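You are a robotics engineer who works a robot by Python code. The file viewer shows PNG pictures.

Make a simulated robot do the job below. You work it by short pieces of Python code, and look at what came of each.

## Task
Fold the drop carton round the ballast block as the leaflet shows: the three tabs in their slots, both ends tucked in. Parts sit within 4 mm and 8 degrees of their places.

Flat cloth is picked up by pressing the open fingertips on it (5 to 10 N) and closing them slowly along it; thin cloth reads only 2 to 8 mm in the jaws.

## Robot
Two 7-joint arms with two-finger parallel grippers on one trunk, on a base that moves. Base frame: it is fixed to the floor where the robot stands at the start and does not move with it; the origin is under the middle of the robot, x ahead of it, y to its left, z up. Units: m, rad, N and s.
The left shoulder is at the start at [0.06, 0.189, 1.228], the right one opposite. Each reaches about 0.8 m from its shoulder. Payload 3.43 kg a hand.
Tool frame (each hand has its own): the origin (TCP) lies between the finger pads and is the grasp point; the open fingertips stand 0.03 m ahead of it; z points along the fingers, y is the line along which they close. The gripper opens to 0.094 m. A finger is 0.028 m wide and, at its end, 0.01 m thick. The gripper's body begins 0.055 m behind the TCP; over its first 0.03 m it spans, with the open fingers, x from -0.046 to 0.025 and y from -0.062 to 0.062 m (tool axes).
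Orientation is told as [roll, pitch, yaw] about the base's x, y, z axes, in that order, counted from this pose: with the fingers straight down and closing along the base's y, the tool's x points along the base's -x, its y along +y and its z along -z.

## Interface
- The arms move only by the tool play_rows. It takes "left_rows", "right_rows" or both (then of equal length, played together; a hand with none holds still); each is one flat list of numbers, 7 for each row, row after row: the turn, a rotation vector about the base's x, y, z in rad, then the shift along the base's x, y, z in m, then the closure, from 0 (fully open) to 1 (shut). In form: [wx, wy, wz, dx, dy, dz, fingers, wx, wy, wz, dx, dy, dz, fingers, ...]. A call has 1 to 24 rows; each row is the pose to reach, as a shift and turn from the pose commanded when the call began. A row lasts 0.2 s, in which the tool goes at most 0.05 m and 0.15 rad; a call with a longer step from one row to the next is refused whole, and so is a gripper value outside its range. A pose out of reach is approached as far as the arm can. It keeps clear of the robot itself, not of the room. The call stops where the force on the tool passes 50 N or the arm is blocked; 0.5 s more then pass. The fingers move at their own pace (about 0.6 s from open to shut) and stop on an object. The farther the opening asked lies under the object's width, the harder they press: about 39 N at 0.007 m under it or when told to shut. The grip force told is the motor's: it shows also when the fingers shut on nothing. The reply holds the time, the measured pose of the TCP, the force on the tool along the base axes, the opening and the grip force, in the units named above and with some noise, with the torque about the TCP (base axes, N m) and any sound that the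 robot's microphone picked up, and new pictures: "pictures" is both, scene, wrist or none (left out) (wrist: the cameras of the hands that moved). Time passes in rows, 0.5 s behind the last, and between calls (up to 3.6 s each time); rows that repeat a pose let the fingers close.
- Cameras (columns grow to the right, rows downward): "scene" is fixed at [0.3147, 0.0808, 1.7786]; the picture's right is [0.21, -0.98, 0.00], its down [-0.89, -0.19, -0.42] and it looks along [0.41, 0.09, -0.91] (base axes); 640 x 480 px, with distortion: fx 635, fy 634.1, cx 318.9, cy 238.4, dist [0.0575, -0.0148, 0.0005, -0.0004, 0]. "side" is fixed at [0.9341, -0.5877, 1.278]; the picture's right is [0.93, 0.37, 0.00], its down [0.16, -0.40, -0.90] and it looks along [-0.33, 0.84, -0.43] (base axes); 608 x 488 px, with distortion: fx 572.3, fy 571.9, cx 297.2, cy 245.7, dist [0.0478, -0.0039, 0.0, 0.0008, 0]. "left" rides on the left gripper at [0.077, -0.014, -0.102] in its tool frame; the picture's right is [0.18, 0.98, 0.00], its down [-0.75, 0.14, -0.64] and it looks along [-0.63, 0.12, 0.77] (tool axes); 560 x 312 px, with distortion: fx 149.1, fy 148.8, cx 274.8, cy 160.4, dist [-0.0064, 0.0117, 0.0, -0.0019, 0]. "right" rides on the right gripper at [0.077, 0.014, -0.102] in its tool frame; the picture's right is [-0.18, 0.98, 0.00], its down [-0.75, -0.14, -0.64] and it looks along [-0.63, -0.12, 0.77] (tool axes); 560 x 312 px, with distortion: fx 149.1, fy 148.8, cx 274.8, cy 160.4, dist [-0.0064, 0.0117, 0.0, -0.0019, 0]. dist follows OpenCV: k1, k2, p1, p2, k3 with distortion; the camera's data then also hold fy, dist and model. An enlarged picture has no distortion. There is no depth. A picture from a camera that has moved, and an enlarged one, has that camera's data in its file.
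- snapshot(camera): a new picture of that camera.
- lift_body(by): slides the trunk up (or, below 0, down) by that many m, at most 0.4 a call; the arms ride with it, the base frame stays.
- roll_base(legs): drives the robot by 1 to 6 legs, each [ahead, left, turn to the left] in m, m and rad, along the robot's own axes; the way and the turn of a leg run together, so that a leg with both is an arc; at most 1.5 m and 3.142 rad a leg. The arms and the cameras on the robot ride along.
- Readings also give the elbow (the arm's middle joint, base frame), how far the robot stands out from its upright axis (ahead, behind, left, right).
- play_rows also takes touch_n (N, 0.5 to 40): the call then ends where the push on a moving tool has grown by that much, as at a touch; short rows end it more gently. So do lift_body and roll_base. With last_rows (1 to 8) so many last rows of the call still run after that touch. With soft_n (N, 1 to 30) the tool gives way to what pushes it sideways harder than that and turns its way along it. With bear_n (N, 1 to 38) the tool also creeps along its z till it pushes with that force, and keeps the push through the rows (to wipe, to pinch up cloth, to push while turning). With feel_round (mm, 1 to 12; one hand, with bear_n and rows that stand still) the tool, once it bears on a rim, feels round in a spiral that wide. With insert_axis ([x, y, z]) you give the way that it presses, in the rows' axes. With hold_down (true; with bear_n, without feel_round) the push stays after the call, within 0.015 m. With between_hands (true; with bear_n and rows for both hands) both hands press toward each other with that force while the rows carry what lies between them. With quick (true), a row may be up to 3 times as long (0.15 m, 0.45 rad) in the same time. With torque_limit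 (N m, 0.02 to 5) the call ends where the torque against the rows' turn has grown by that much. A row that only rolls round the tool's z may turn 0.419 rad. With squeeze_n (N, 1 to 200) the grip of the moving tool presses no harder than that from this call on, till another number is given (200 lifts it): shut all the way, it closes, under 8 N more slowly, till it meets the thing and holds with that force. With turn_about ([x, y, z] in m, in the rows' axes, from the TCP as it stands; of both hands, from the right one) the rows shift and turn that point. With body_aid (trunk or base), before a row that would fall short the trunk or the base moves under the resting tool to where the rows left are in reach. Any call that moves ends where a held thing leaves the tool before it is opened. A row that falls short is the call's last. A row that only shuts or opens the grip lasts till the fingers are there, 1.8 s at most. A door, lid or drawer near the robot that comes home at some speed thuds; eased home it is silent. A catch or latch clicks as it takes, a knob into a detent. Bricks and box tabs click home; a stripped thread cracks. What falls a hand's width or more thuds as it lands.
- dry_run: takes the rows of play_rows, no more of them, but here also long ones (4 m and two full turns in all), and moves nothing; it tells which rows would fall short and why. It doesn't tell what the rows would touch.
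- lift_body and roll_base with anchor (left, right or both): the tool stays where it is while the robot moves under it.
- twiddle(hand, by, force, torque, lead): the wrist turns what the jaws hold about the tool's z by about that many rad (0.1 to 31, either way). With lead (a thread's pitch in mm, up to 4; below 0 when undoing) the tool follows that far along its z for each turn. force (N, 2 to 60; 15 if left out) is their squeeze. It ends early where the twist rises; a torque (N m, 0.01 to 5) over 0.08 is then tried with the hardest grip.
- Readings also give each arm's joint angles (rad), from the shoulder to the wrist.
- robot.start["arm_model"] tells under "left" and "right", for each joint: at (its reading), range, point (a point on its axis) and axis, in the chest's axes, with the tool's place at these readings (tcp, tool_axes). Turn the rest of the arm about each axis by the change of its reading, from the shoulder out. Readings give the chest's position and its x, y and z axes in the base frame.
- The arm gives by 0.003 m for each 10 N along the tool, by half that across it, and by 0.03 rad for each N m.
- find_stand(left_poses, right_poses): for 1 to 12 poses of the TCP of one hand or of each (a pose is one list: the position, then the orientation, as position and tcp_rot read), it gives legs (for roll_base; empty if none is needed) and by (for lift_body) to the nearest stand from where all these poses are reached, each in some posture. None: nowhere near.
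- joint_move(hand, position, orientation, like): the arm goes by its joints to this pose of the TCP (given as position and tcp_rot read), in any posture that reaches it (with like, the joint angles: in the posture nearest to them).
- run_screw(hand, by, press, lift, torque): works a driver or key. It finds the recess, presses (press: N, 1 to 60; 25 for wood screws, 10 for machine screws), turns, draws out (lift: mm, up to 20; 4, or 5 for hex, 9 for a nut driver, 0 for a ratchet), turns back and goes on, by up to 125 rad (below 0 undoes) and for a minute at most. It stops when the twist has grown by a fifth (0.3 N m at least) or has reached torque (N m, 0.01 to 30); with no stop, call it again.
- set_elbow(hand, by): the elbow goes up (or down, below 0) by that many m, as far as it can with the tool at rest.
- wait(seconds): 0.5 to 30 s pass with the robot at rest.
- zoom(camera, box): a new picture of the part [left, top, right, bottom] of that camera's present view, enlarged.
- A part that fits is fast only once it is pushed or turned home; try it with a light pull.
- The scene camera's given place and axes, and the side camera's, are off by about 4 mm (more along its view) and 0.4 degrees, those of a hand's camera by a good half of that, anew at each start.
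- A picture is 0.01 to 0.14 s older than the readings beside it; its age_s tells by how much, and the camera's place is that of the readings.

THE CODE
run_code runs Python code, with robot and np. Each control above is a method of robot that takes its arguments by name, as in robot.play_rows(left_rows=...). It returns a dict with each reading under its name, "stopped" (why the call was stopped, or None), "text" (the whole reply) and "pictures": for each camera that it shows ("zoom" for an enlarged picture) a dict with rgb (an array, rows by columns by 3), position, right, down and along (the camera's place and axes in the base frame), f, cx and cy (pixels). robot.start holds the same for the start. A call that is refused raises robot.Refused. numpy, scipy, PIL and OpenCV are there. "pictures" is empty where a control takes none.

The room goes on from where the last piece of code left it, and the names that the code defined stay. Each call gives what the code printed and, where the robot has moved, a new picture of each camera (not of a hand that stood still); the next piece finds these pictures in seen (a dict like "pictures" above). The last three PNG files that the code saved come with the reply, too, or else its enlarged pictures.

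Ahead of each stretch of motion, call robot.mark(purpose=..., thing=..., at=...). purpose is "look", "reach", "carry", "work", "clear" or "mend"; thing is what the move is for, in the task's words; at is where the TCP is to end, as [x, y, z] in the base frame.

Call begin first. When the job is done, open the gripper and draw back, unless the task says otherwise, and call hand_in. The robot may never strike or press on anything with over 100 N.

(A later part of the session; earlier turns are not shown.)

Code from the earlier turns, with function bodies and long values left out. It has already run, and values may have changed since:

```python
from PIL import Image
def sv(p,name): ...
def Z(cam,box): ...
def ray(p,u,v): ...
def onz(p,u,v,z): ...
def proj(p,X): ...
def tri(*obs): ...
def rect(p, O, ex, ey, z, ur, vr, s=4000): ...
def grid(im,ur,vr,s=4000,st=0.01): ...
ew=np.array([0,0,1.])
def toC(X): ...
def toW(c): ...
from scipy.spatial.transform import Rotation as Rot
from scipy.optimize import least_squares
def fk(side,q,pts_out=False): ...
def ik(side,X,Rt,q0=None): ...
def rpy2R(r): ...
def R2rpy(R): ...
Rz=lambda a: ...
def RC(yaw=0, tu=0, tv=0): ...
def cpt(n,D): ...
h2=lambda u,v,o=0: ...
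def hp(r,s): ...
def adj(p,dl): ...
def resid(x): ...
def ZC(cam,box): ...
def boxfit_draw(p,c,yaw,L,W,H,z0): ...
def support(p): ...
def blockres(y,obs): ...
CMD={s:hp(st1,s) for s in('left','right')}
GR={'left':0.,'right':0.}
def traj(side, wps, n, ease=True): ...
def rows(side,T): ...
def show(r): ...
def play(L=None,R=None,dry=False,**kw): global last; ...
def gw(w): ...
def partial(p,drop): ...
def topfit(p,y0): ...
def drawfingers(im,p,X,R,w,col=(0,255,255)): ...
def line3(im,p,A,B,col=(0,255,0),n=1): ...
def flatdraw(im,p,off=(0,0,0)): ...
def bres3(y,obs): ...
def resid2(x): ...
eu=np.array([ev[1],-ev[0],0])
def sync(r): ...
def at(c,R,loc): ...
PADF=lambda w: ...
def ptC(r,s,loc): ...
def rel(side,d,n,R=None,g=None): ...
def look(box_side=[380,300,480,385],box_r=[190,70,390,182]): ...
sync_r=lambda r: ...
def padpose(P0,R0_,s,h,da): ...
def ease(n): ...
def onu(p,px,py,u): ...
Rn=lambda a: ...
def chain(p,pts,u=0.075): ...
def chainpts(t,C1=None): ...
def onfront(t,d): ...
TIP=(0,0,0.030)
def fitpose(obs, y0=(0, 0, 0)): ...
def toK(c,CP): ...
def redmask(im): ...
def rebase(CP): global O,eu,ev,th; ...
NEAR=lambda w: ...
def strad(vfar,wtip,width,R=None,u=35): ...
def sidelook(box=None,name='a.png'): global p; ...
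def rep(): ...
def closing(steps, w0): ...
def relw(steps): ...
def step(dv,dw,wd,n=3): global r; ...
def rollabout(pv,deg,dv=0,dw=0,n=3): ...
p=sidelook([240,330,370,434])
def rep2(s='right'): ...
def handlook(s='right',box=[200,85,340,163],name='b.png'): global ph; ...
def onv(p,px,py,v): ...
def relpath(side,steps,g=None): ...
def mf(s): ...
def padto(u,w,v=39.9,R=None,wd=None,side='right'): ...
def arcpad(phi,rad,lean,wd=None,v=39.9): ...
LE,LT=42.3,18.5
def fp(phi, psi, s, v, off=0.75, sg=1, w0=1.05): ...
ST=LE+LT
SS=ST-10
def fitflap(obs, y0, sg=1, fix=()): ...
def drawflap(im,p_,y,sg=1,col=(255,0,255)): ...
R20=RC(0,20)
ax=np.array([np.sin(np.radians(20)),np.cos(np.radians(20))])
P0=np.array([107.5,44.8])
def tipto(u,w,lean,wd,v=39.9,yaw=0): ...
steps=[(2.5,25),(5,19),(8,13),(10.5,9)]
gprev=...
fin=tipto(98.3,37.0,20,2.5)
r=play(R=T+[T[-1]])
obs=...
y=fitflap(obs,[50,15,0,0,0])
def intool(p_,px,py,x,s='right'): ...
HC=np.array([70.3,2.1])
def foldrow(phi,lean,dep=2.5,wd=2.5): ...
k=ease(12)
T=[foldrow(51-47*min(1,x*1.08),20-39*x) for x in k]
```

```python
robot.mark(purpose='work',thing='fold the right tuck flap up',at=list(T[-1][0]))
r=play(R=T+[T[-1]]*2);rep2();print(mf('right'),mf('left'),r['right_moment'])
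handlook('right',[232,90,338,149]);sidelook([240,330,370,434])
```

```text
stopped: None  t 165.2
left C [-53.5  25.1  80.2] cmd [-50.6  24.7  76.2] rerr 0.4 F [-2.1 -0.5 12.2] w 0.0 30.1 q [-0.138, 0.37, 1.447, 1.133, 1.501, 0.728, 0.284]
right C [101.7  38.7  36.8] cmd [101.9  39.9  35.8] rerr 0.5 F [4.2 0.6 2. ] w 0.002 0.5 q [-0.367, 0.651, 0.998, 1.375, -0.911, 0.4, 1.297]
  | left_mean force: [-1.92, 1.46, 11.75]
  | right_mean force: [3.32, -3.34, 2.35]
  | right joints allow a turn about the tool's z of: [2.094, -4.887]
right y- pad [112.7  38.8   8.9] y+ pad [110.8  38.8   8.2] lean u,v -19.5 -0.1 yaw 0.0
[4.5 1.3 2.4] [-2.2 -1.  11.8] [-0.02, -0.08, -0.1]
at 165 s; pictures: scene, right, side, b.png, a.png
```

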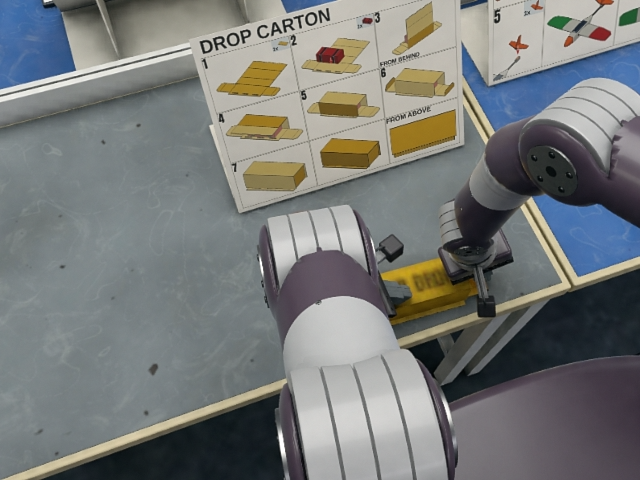

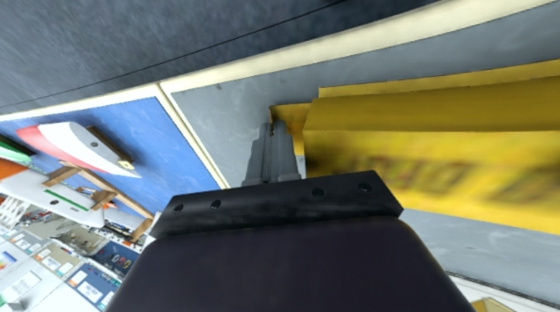

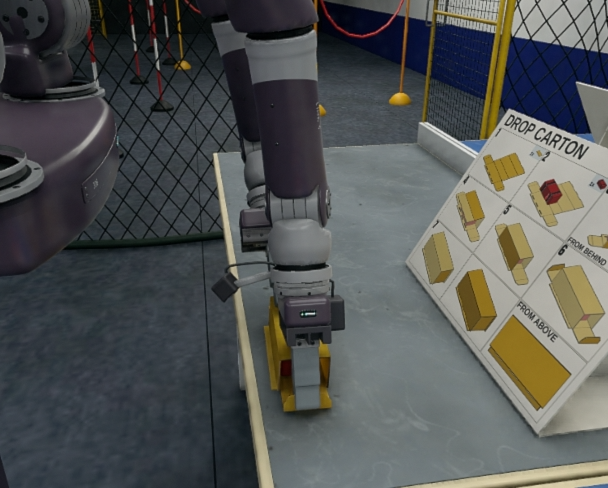

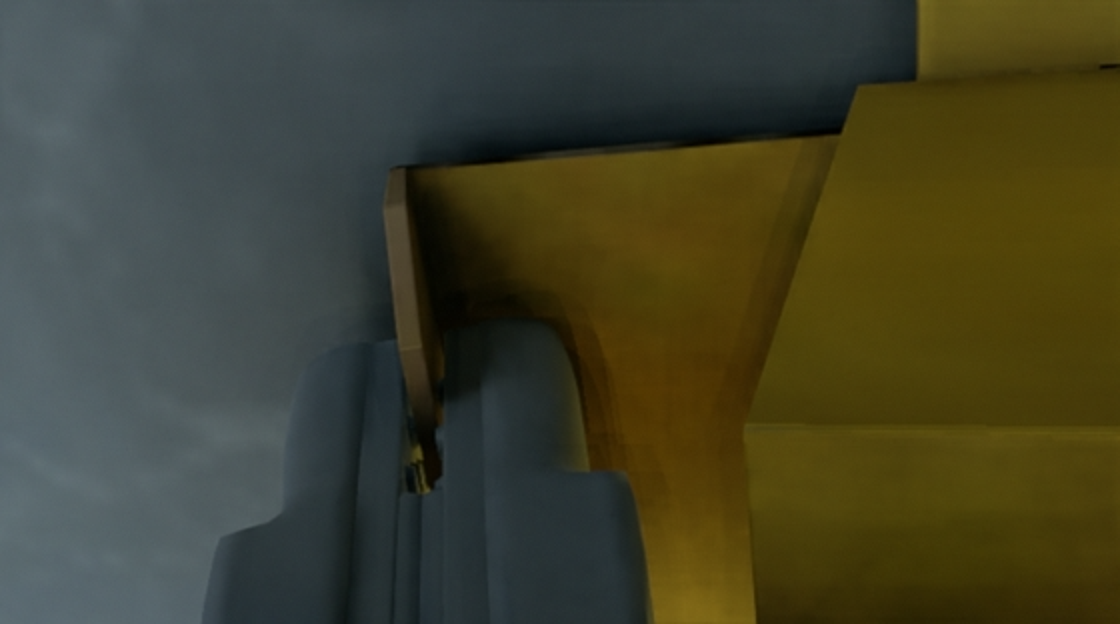

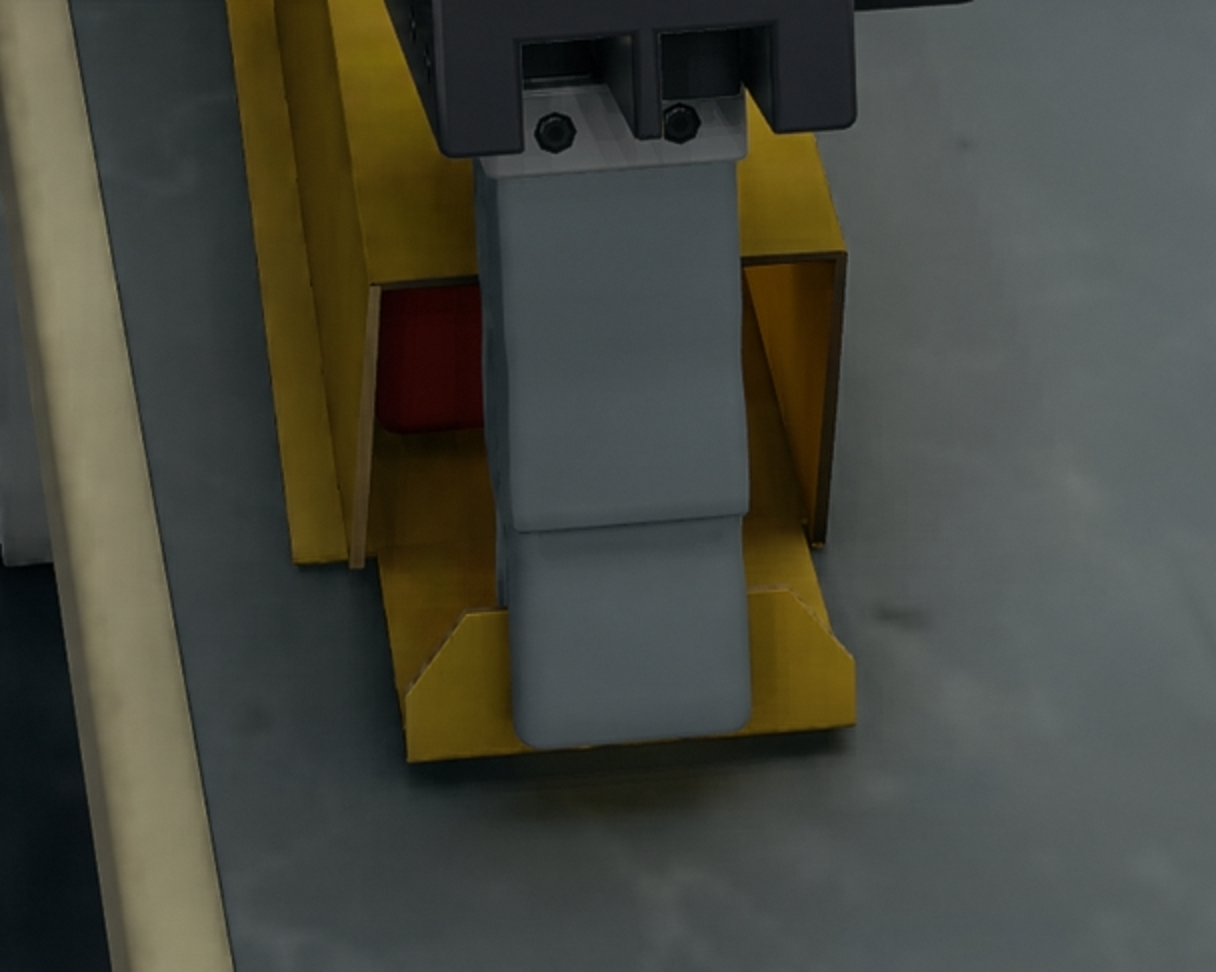

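```python
T=[tipto(*a) for a in [(112.3,9.5,-17,7),(112.5,16,-12,11),(111.5,26,-6,15),(110,38,1,15),(106,50,8,15),(96,59,15,11),(81,63,22.5,5),(65,63,30,0),(52,60,36,0),(45.5,56.5,39.3,0),(44,54.5,40,0)]]
T=[(X,R,min(g,1.0)) for X,R,g in T]
play(R=T,dry=True)
robot.mark(purpose='reach',thing='hold the carton by its lid',at=list(T[-1][0]))
r=play(R=T+[T[-1]]*2);rep2();print(mf('right'),mf('left'),r['right_moment'])
handlook('right',[120,60,400,216]);sidelook([240,330,370,434])
```

```text
every row is in reach
stopped: None  t 167.9
left C [-53.4  25.   80.3] cmd [-50.6  24.7  76.2] rerr 0.4 F [-1.7 -0.3 11.4] w 0.0 29.9 q [-0.138, 0.368, 1.449, 1.133, 1.503, 0.728, 0.284]
right C [63.2 36.6 78.4] cmd [63.3 39.9 77.5] rerr 0.3 F [0.2 0.4 1.5] w 0.0 30.6 q [0.161, 1.14, 0.052, 2.115, -1.487, -0.691, 1.302]
  | left_mean force: [-1.22, 1.66, 10.86]
  | right_mean force: [-0.35, -0.49, 0.6]
  | right joints allow a turn about the tool's z of: [1.571, -4.887]
right y- pad [44.  36.7 55.4] y+ pad [44.  36.7 55.4] lean u,v 39.8 -0.1 yaw 0.1
[ 0.3 -0.5  0.6] [-2.  -0.3 10.9] [0.02, 0.02, 0.02]
at 168 s; pictures: scene, right, side, b.png, a.png
```

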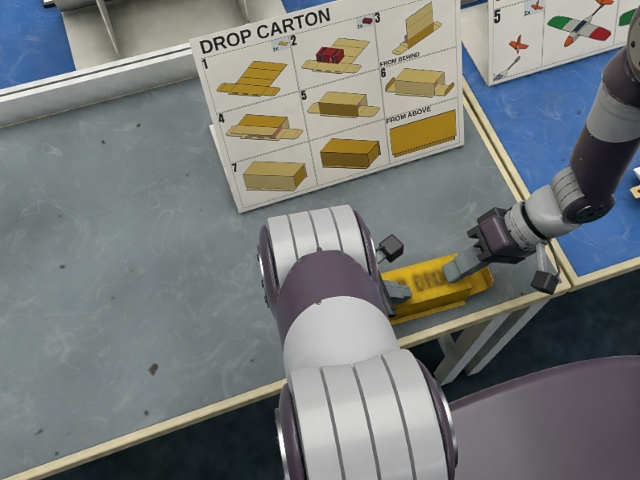

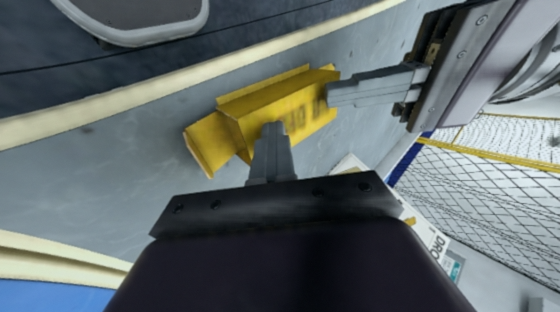

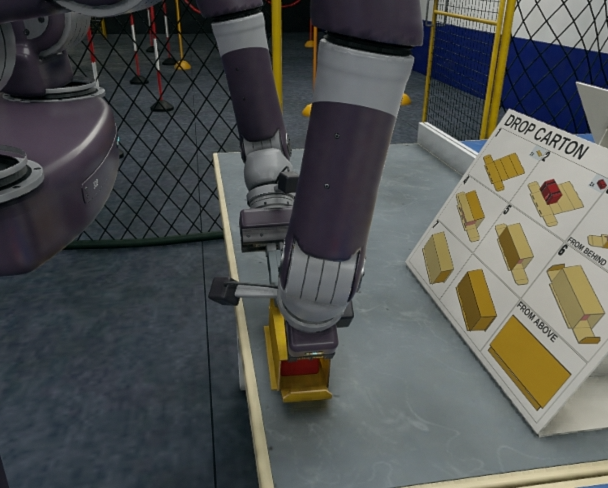

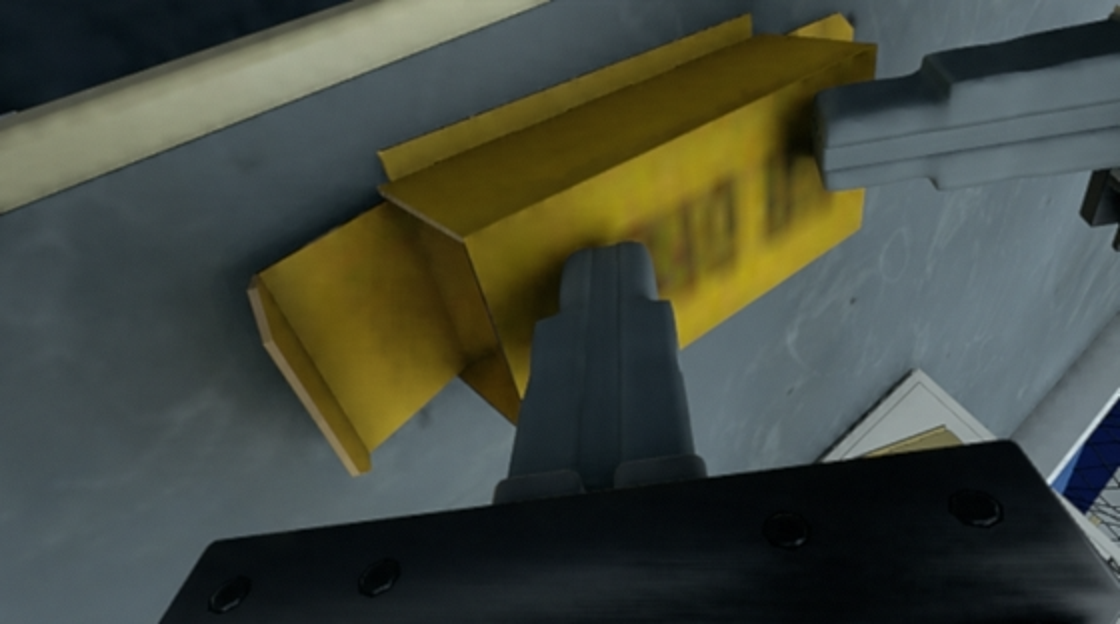

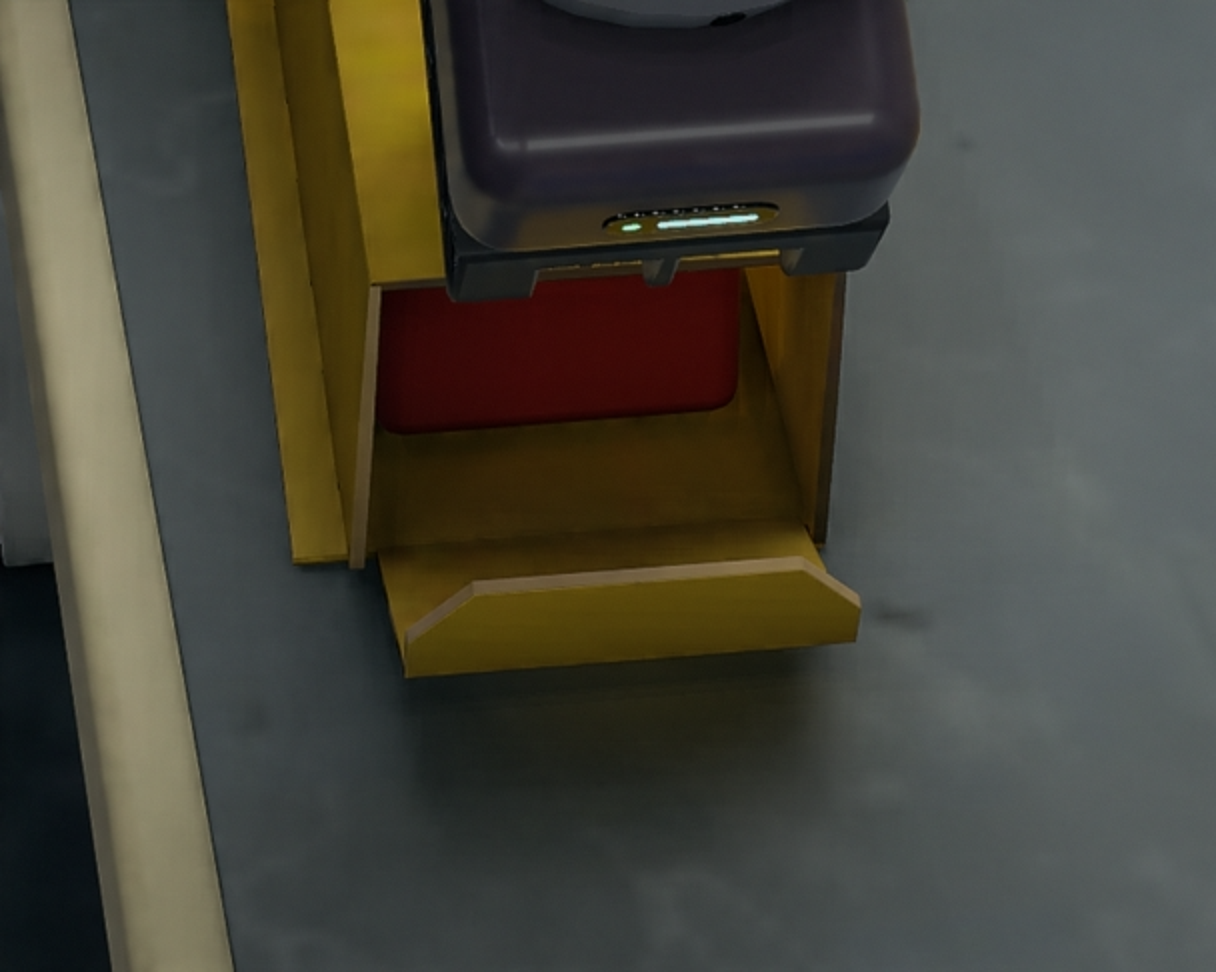

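```python
obs=[(ph,(ST,19,.75),h2(272,343)),(ph,(ST,59.3,.75),h2(363,472)),(ph,(SS,10.9,.75),h2(257,290)),(ph,(LE,10.6,.75),h2(259,276)),
 (p,(ST,19,.75),h2(471,582)),(p,(ST,59.3,.75),h2(803,557)),(p,(SS,10.9,.75),h2(407,630)),(p,(SS,67.3,.75),h2(859,597)),(p,(LE+.01,10.7,-.75),h2(406,677)),(p,(LE+.01,67.5,-.75),h2(857,641)),(p,('b',70.7,0,1.8),h2(292,562))]
y=fitflap(obs,[20,60,0,0,0]);yR=y.copy()
ph2=handlook('right',[290,55,360,94])
```

```text
phi psi du dv dw [20.4 50.3  0.   0.5 -0.1] res [ 1.4  0.9 -0.2  1.9  0.5  0.4  0.5 -0.5  1.4  0.8 -0.9 -0.4 -0.7  1.2
 -0.1 -1.4 -1.2  1.1 -0.2 -0.1  0.1 -0. ]
at 168 s; pictures: b.png
```

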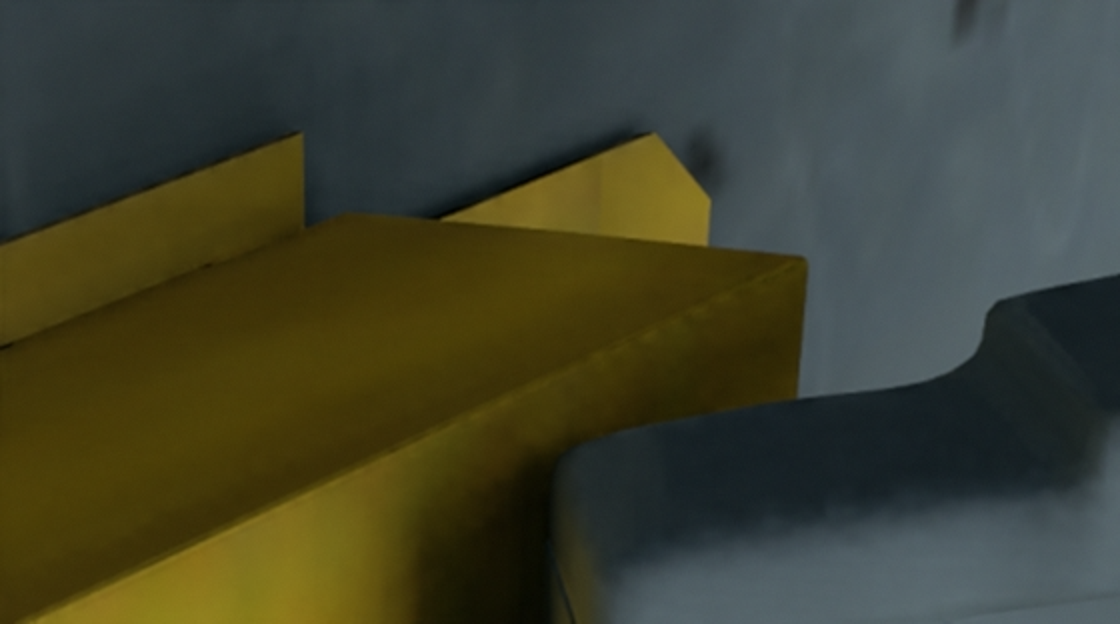

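```python
z=toW([0,0,0.0018])[2]
for x in [(302,132),(654,133),(710,199)]: print((toC(onz(ph2,*h2(*x),z))*1000).round(1))
T=relpath('right',[(-0.15,0,-1.2),(-0.3,0,-2.4),(-0.5,0,-3.5)]);T+=[T[-1]]*2
robot.mark(purpose='work',thing='hold the carton by its lid',at=list(T[-1][0]))
r=play(R=T);rep2();print(mf('right'),mf('left'))
def padL(u,w,lean=3.5,wd=30,v=39.9):
    R=RC(0,-lean);return (at(np.array([-u,v,w])/1000,R,NEAR(wd/1000)),R,gw(wd/1000))
X0,R0l=CMD['left']
wp=[(X0+0.012*ew-0.006*eu,R0l,1.0),(toW(np.array([-100,33,90])/1000),RC(58,-27),0.92),(toW(np.array([-123,39,62])/1000),RC(18,-10),gw(0.028)),padL(135.5,4.5)]
TL=traj('left',wp,20)
for X,R,g in TL:
    w=0.094*(1-g)
    print((toC(X+R@np.array(PADF(w)))*1000).round(0),(toC(X+R@np.array(NEAR(w)))*1000).round(0),round(w*1000),round(np.degrees(Rot.from_matrix(R@TL[-1][1].T).magnitude())))
play(L=TL,dry=True)
```

```text
[-70.9   1.3   1.8]
[-122.6   12.9    1.8]
[-132.9   21.     1.8]
stopped: None  t 169.0
left C [-53.4  25.   80.2] cmd [-50.6  24.7  76.2] rerr 0.5 F [-1.9  0.3 11.5] w 0.0 30.5 q [-0.138, 0.37, 1.447, 1.131, 1.503, 0.728, 0.283]
right C [63.1 38.6 76.8] cmd [62.8 39.9 74. ] rerr 0.4 F [ 1.6 -0.9 10.4] w 0.0 30.5 q [0.161, 1.147, 0.054, 2.11, -1.489, -0.693, 1.3]
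  | left_mean force: [-0.91, 2.12, 11.02]
  | right_mean force: [0.44, -2.18, 10.89]
  | right joints allow a turn about the tool's z of: [1.571, -4.887]
right y- pad [43.9 38.7 53.8] y+ pad [43.9 38.7 53.8] lean u,v 39.9 -0.2 yaw 0.0
[ 2.1 -0.7 10.9] [-2.3  0.2 11. ]
[-38.  25.  66.] [-38.  25.  66.] 0 98
[-44.  26.  66.] [-44.  25.  66.] 1 94
[-51.  26.  66.] [-52.  25.  66.] 2 90
[-59.  28.  66.] [-59.  25.  65.] 3 85
[-66.  30.  65.] [-66.  26.  65.] 4 80
[-72.  32.  65.] [-74.  27.  64.] 5 75
[-78.  34.  65.] [-81.  28.  63.] 6 69
[-84.  36.  64.] [-87.  30.  63.] 7 63
[-89.  38.  63.] [-94.  30.  61.] 10 57
[-93.  39.  61.] [-101.   30.   58.] 13 51
[-97.  41.  57.] [-109.   30.   54.] 16 44
[-101.   42.   53.] [-115.   31.   48.] 19 38
[-103.   43.   47.] [-121.   32.   43.] 22 32
[-105.   43.   42.] [-126.   33.   37.] 25 26
[-105.   43.   36.] [-130.   34.   32.] 27 21
[-105.   43.   31.] [-132.   36.   26.] 28 15
[-105.   42.   24.] [-133.   37.   20.] 29 11
[-105.   41.   17.] [-134.   38.   14.] 29 7
[-105.   40.   11.] [-135.   39.    9.] 30 3
[-106.   40.    6.] [-136.   40.    4.] 30 0
every row is in reach
at 169 s; pictures: scene, side
```

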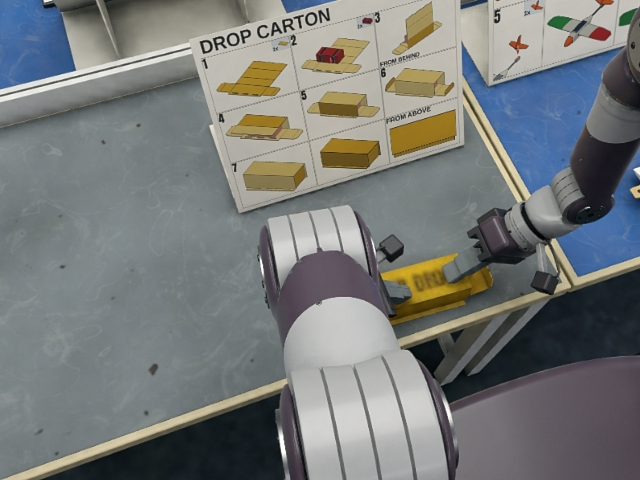

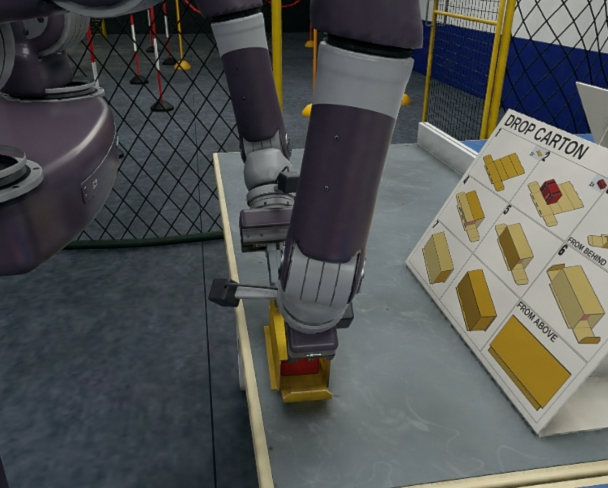

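```python
wp[-1]=padL(136,5,v=40.5);TL=traj('left',wp,20)
robot.mark(purpose='reach',thing='left tuck flap',at=list(TL[-1][0]))
r=play(L=TL,squeeze_n=200);rep2('left');print(mf('right'),mf('left'))
handlook('left',[170,70,380,187]);sidelook([240,330,370,434])
```

```text
stopped: None  t 174.0
left C [-122.6   41.3   36.5] cmd [-122.9   40.5   35.9] rerr 0.5 F [-0.2 -0.4 -0.3] w 0.0291 0.0 q [-0.295, 0.513, 1.189, 1.236, 0.353, 0.197, -0.089]
right C [62.8 38.9 76.8] cmd [62.8 39.9 74. ] rerr 0.2 F [ 1.6 -0.2 11.4] w 0.0 29.9 q [0.161, 1.145, 0.054, 2.11, -1.487, -0.696, 1.3]
  | left joints allow a turn about the tool's z of: [3.142, -5.236]
left y- pad [-106.    41.3    7.6] y+ pad [-135.1   41.3    5.6] lean u,v -4.0 0.1 yaw 0.1
[ 1.6 -0.2 11.4] [-0.2 -0.4 -0.3]
at 174 s; pictures: scene, left, side, b.png, a.png
```

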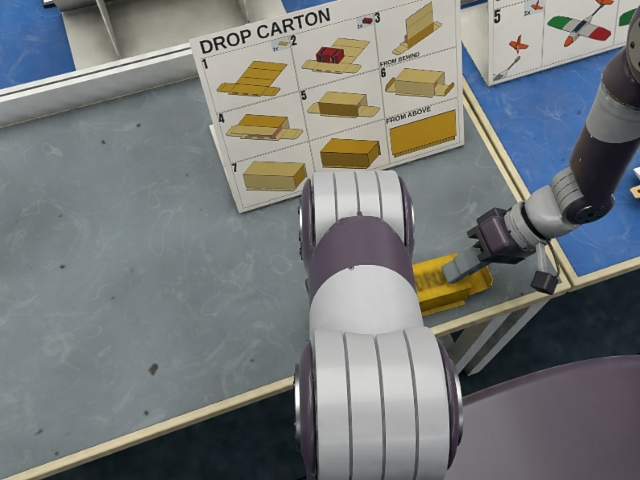

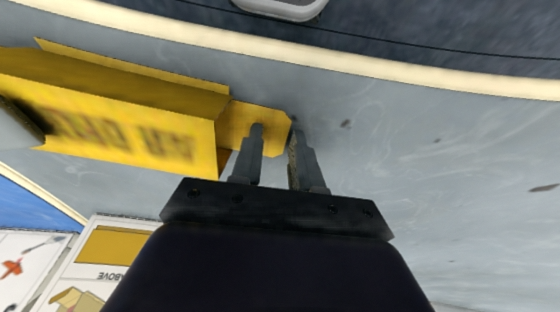

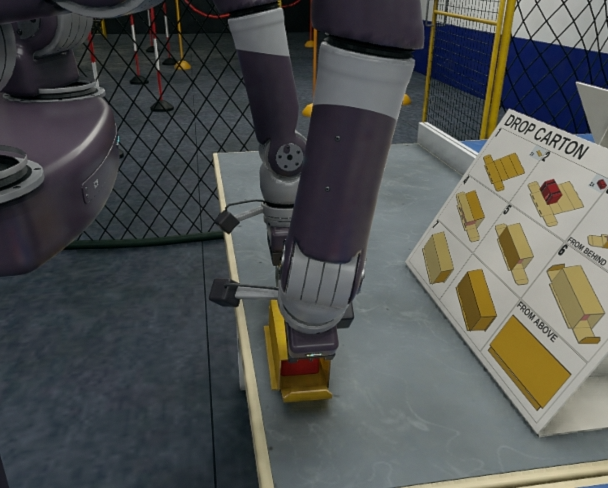

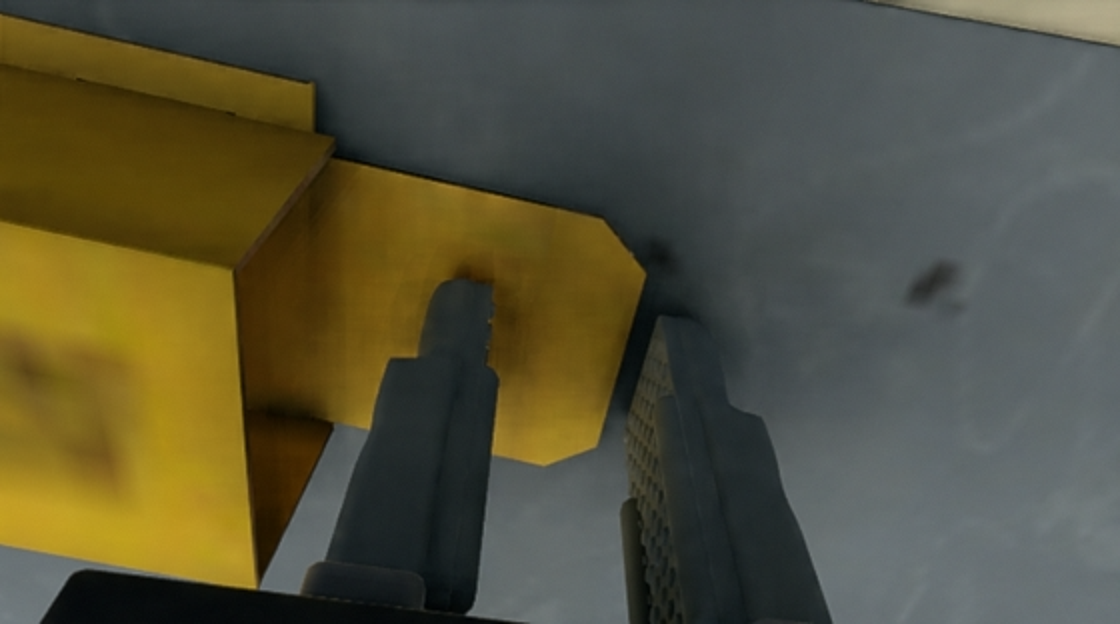

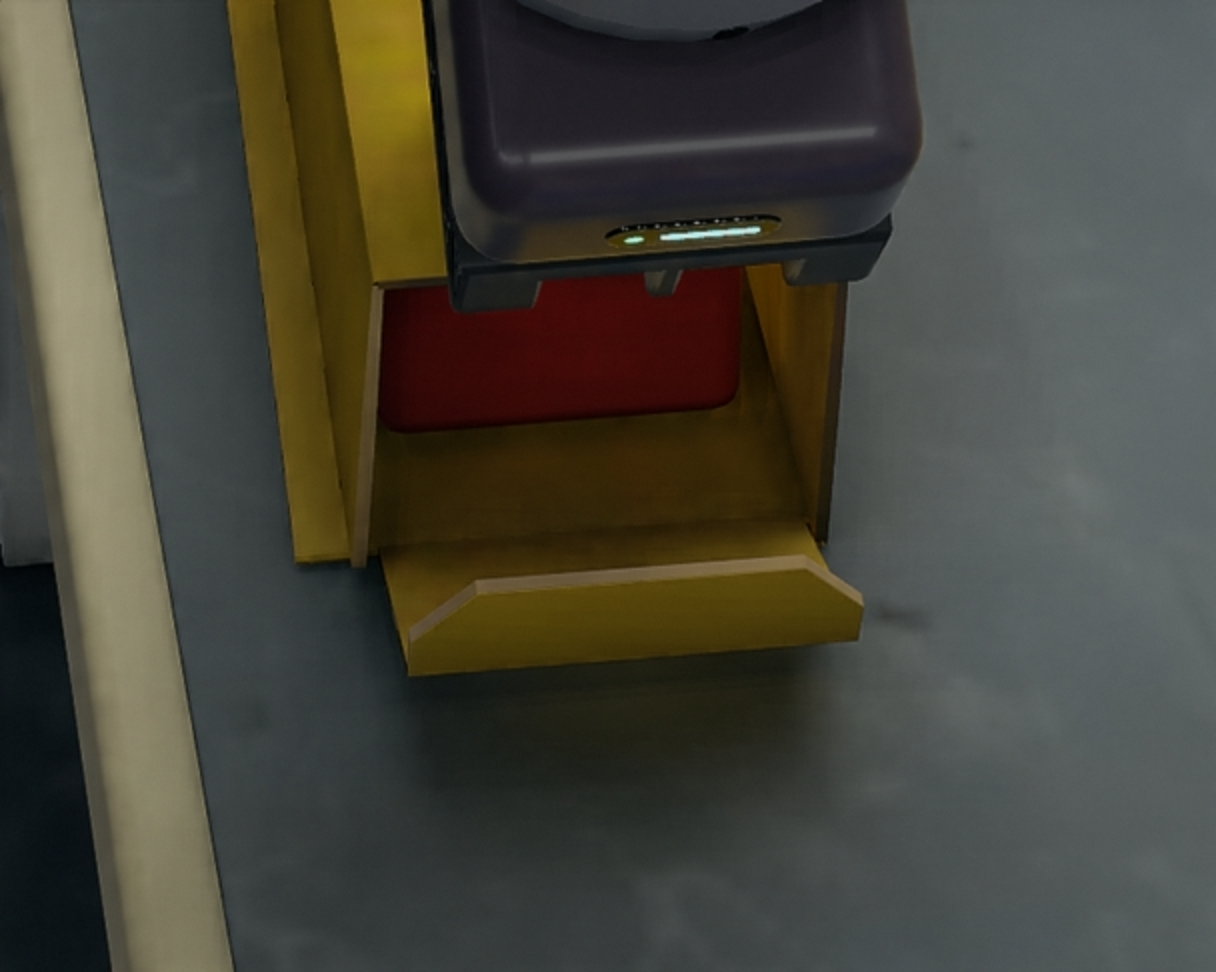

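```python
def fitoff(p_,obs,yaw=True):
    def f(y):
        c,s=np.cos(np.radians(y[3])),np.sin(np.radians(y[3]));o=[]
        for q_,uv in obs:
            o+=list(proj(p_,toW(np.array([y[0]+c*q_[0]-s*q_[1],y[1]+s*q_[0]+c*q_[1],y[2]+q_[2]])/1000))[0]-h2(*uv))
        return np.array(o)
    s=least_squares(f,[0,0,0,0]);y=s.x;c,sn=np.cos(np.radians(y[3])),np.sin(np.radians(y[3]))
    print('off',y.round(2),'res',s.fun.round(1));return lambda q_:np.array([y[0]+c*q_[0]-sn*q_[1],y[1]+sn*q_[0]+c*q_[1],y[2]+q_[2]])
F=fitoff(ph,[((-131.5,19,1.8),(646,273)),((-131.5,59.3,1.8),(597,446)),((-121.5,10.7,1.8),(603,217)),((-121.5,67.5,1.8),(544,465)),((-70.7,0,1.8),(314,83))])
print('tip mid',F((-131.5,39.1,1.8)).round(1),'lid corner',onz(ph,*h2(234,269),toW([0,0,(48.3+F((0,0,0))[2])/1000])[2]).round(4),)
print('pad corner',intool(ph,*h2(659,317),13.5,'left'),intool(ph,*h2(493,283),13.5,'left'),r['left_width'])
im=ph['rgb'].copy();drawfingers(im,ph,*hp(r,'left'),r['left_width']);Image.fromarray(im).resize((1120,624),Image.BICUBIC).save('b.png')
```

```text
off [-1.28  0.49 -0.99 -0.76] res [ 0.3 -0.2 -0.4 -0.3  0.4 -0.2 -0.3  0.3 -0.1  0.4]
tip mid [-132.2   41.3    0.8] lid corner [0.6378 0.0527 0.8662]
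pad corner [13.5 16.1 31.4] [ 13.5 -14.9  33.7] 0.0291
at 174 s; pictures: b.png
```

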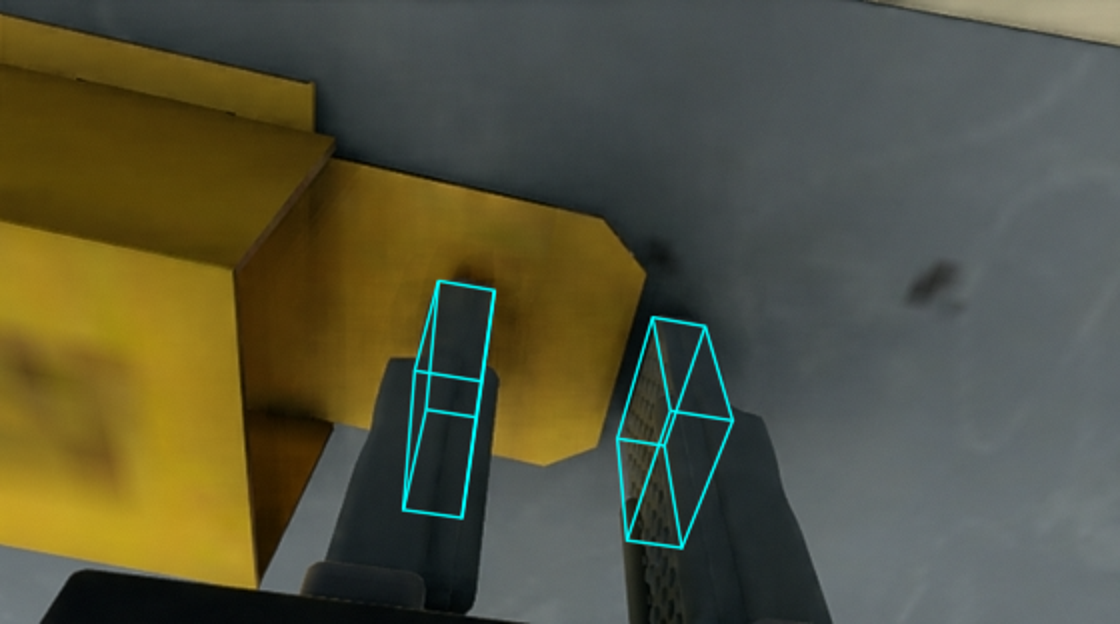

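```python
YW=-0.7
def padL(u,w,lean=3.0,wd=30,v=40.5):
    R=RC(YW,-lean);return (at(np.array([-u,v,w])/1000,R,NEAR(wd/1000)),R,gw(wd/1000))
T=[padL(135.6,3.2),padL(135.0,1.8),padL(134.5,1.0)];T+=[T[-1]]*2
robot.mark(purpose='reach',thing='left tuck flap',at=list(T[-1][0]))
r=play(L=T);rep2('left');print(mf('right'),mf('left'),r['left_moment'])
handlook('left',[268,114,316,141])
```

```text
stopped: None  t 175.1
left C [-121.6   39.2   32. ] cmd [-121.1   40.3   31.7] rerr 0.3 F [-0.1  0.4  1.4] w 0.0291 0.0 q [-0.309, 0.539, 1.162, 1.253, 0.304, 0.176, -0.042]
right C [62.8 38.9 76.8] cmd [62.8 39.9 74. ] rerr 0.2 F [ 1.   0.  10.7] w 0.0 30.2 q [0.161, 1.145, 0.054, 2.11, -1.487, -0.696, 1.299]
  | left_mean force: [0.27, 0.28, 0.11]
  | right_mean force: [0.67, -0.87, 10.53]
  | left joints allow a turn about the tool's z of: [3.142, -5.236]
left y- pad [-105.3   39.     2.9] y+ pad [-134.4   39.4    1.2] lean u,v -3.3 -0.1 yaw -0.6
[ 1.1  0.2 10.5] [-0.1  0.4  0.1] [-0.02, -0.03, 0.02]
at 175 s; pictures: scene, left, side, b.png
```

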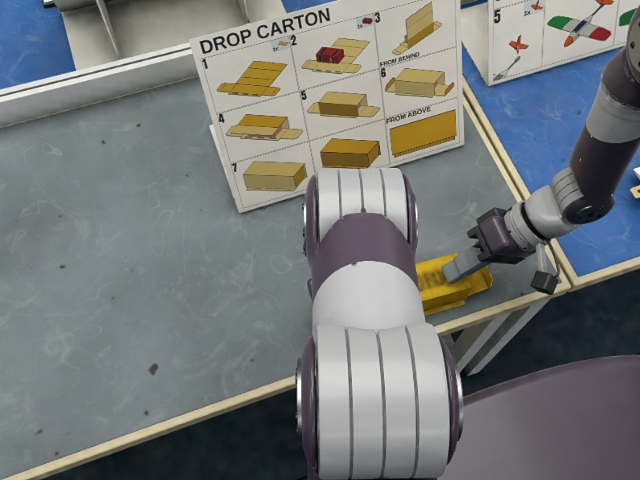

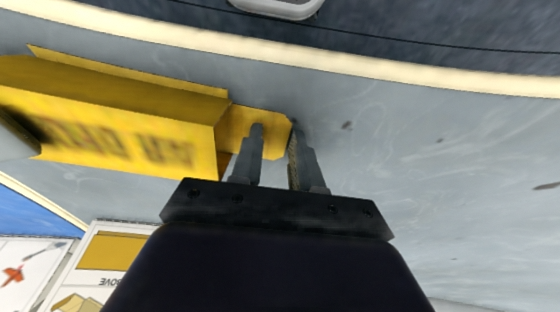

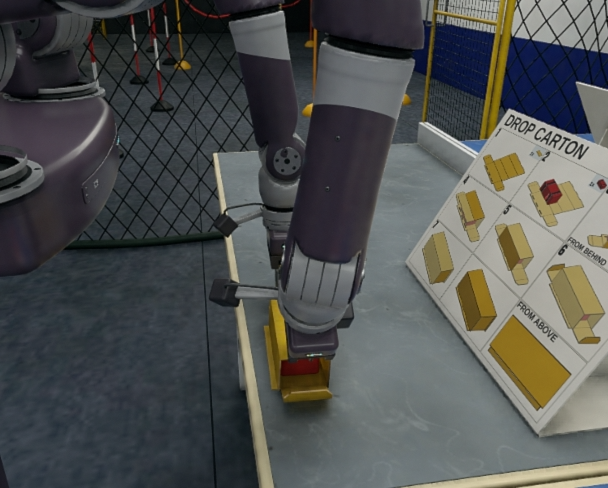

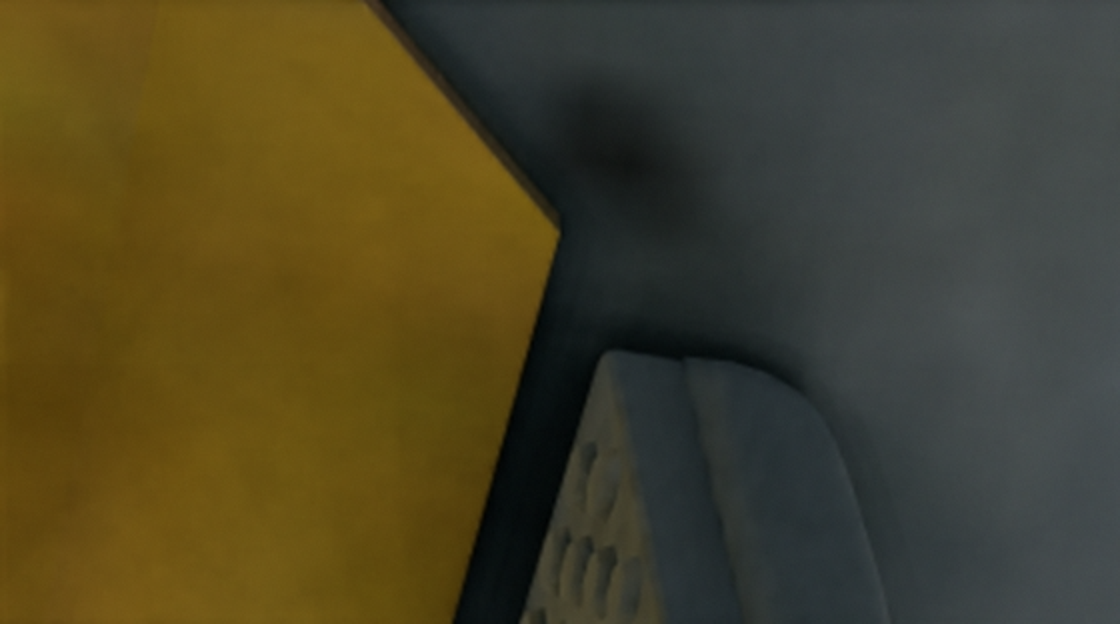

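```python
u_,w_=134.5,1.0
for i in range(3):
    u_-=0.6;w_-=0.6
    T=[padL(u_,w_)]*3
    if i==0: robot.mark(purpose='reach',thing='left tuck flap',at=list(padL(130.8,0.2)[0]))
    r=play(L=T);rep2('left');print(u_,w_,mf('left'),r['left_moment'])
    if mf('left')[2]>0.9: break
handlook('left',[268,114,316,141])
```

```text
stopped: None  t 175.8
left C [-121.3   39.6   31.8] cmd [-120.5   40.3   31.1] rerr 0.1 F [0.  0.1 1.5] w 0.0291 0.5 q [-0.309, 0.545, 1.157, 1.255, 0.298, 0.178, -0.035]
right C [62.7 38.9 76.8] cmd [62.8 39.9 74. ] rerr 0.3 F [0.3 0.1 9.9] w 0.0 30.0 q [0.161, 1.145, 0.054, 2.11, -1.487, -0.696, 1.299]
  | left_mean force: [-0.45, -0.31, 1.21]
  | right_mean force: [0.14, -1.23, 10.97]
  | left joints allow a turn about the tool's z of: [3.142, -5.236]
left y- pad [-105.2   39.4    2.6] y+ pad [-134.2   39.8    1.1] lean u,v -3.1 -0.0 yaw -0.8
133.9 0.4 [ 0.1 -0.5  1.2] [0.02, 0.05, -0.01]
at 176 s; pictures: scene, side, b.png
```

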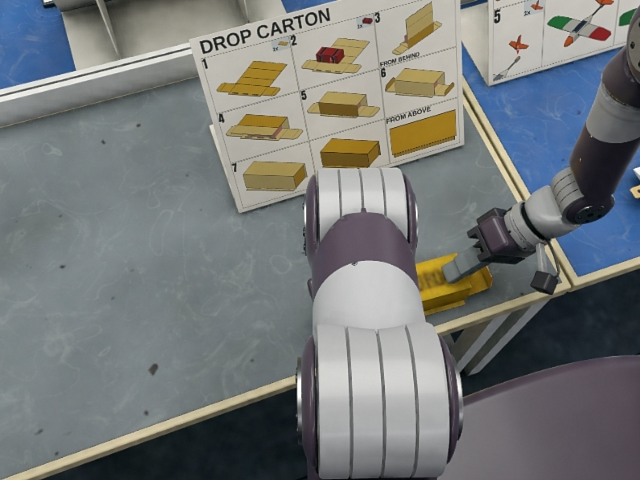

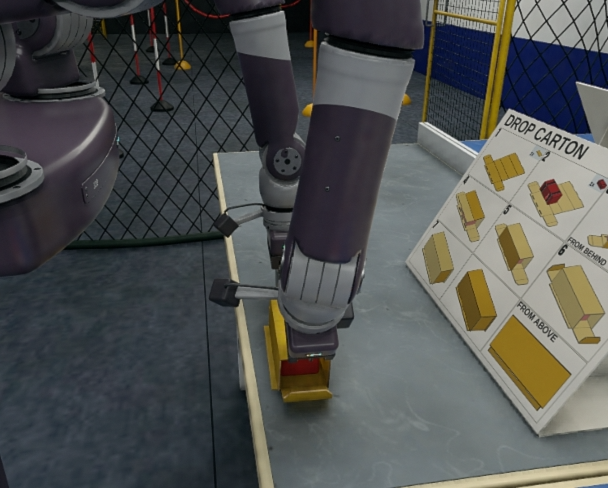

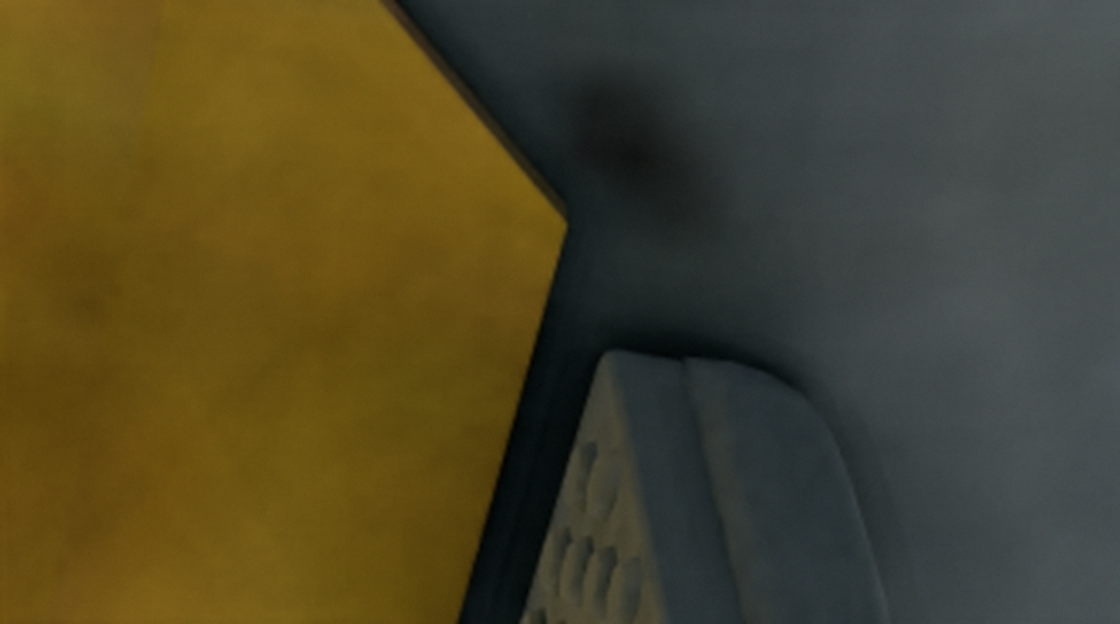

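```python
T=[padL(132.8,0.45),padL(131.3,0.45),padL(130.0,0.4)];T+=[T[-1]]*2
r=play(L=T);rep2('left');print(mf('right'),mf('left'),r['left_moment'])
handlook('left',[268,114,316,141])
```

```text
stopped: None  t 176.9
left C [-119.7   39.9   32.3] cmd [-116.6   40.3   31.1] rerr 0.2 F [-2.3  0.6  1.8] w 0.0295 1.2 q [-0.319, 0.55, 1.147, 1.26, 0.288, 0.173, -0.016]
right C [62.7 38.9 76.8] cmd [62.8 39.9 74. ] rerr 0.2 F [ 1.4 -1.4 11. ] w 0.0 30.1 q [0.161, 1.145, 0.054, 2.11, -1.487, -0.695, 1.299]
  | left_mean force: [-0.49, 3.4, 2.02]
  | right_mean force: [0.44, -1.55, 10.59]
  | left joints allow a turn about the tool's z of: [3.142, -5.236]
left y- pad [-103.4   39.8    3.1] y+ pad [-132.8   40.2    1.6] lean u,v -3.0 -0.2 yaw -0.8
[ 1.6 -0.4 10.6] [-3.2  1.2  2. ] [0.11, 0.06, -0.03]
at 177 s; pictures: scene, side, b.png
```

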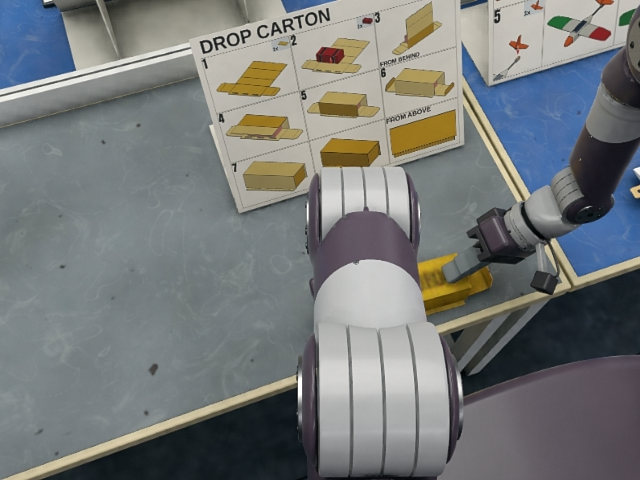

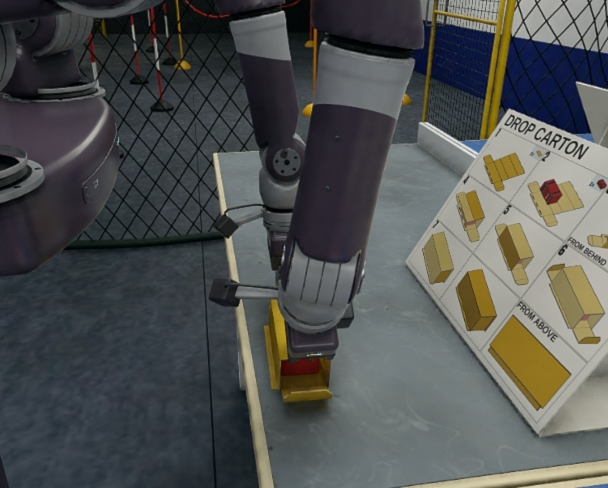

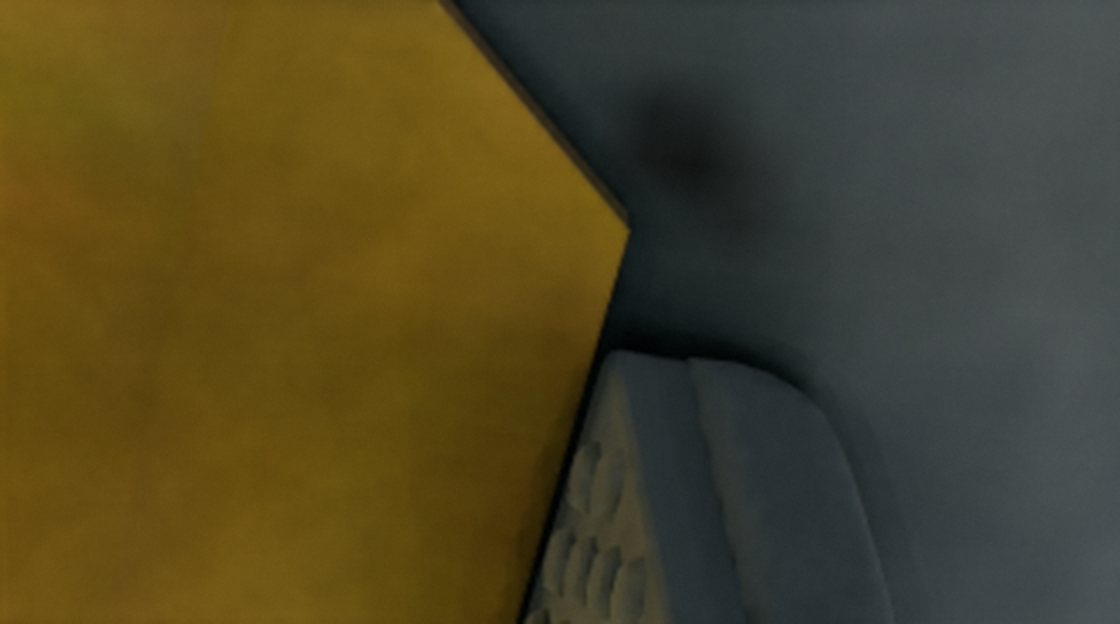

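```python
HL=np.array([70.0,1.3])
def arcL(phi,rad,lean=3.0,wd=30):
    a=np.radians(phi);return padL(HL[0]+rad*np.cos(a),HL[1]+rad*np.sin(a),lean,wd)
T=[padL(129.2,0.5),padL(128.9,0.8)]+[arcL(f,ra) for f,ra in [(1,58.8),(3.2,58.7),(6.3,58.6),(10,58.5),(13,58.4),(15,58.4)]]
robot.mark(purpose='work',thing='fold the left tuck flap up',at=list(T[-1][0]))
r=play(L=T+[T[-1]]*2);rep2('left');print(mf('right'),mf('left'),r['left_moment'])
handlook('left',[238,100,318,145])
```

```text
stopped: None  t 179.0
left C [-112.8   41.2   47.5] cmd [-113.    40.3   47.2] rerr 0.3 F [-0.1  0.7  0.4] w 0.0292 0.1 q [-0.33, 0.501, 1.133, 1.304, 0.279, 0.192, 0.005]
right C [62.8 39.  76.8] cmd [62.8 39.9 74. ] rerr 0.3 F [ 0.1 -0.8 10.7] w 0.0 30.5 q [0.161, 1.145, 0.054, 2.11, -1.487, -0.696, 1.299]
  | left_mean force: [0.34, -0.05, 0.06]
  | right_mean force: [0.18, -0.66, 11.24]
  | left joints allow a turn about the tool's z of: [3.142, -5.236]
left y- pad [-96.5  41.   18.4] y+ pad [-125.6   41.4   16.7] lean u,v -3.3 -0.0 yaw -0.7
[ 0.7 -0.2 11.2] [0.2 0.3 0.1] [-0.02, 0.01, 0.01]
at 179 s; pictures: scene, left, side, b.png
```

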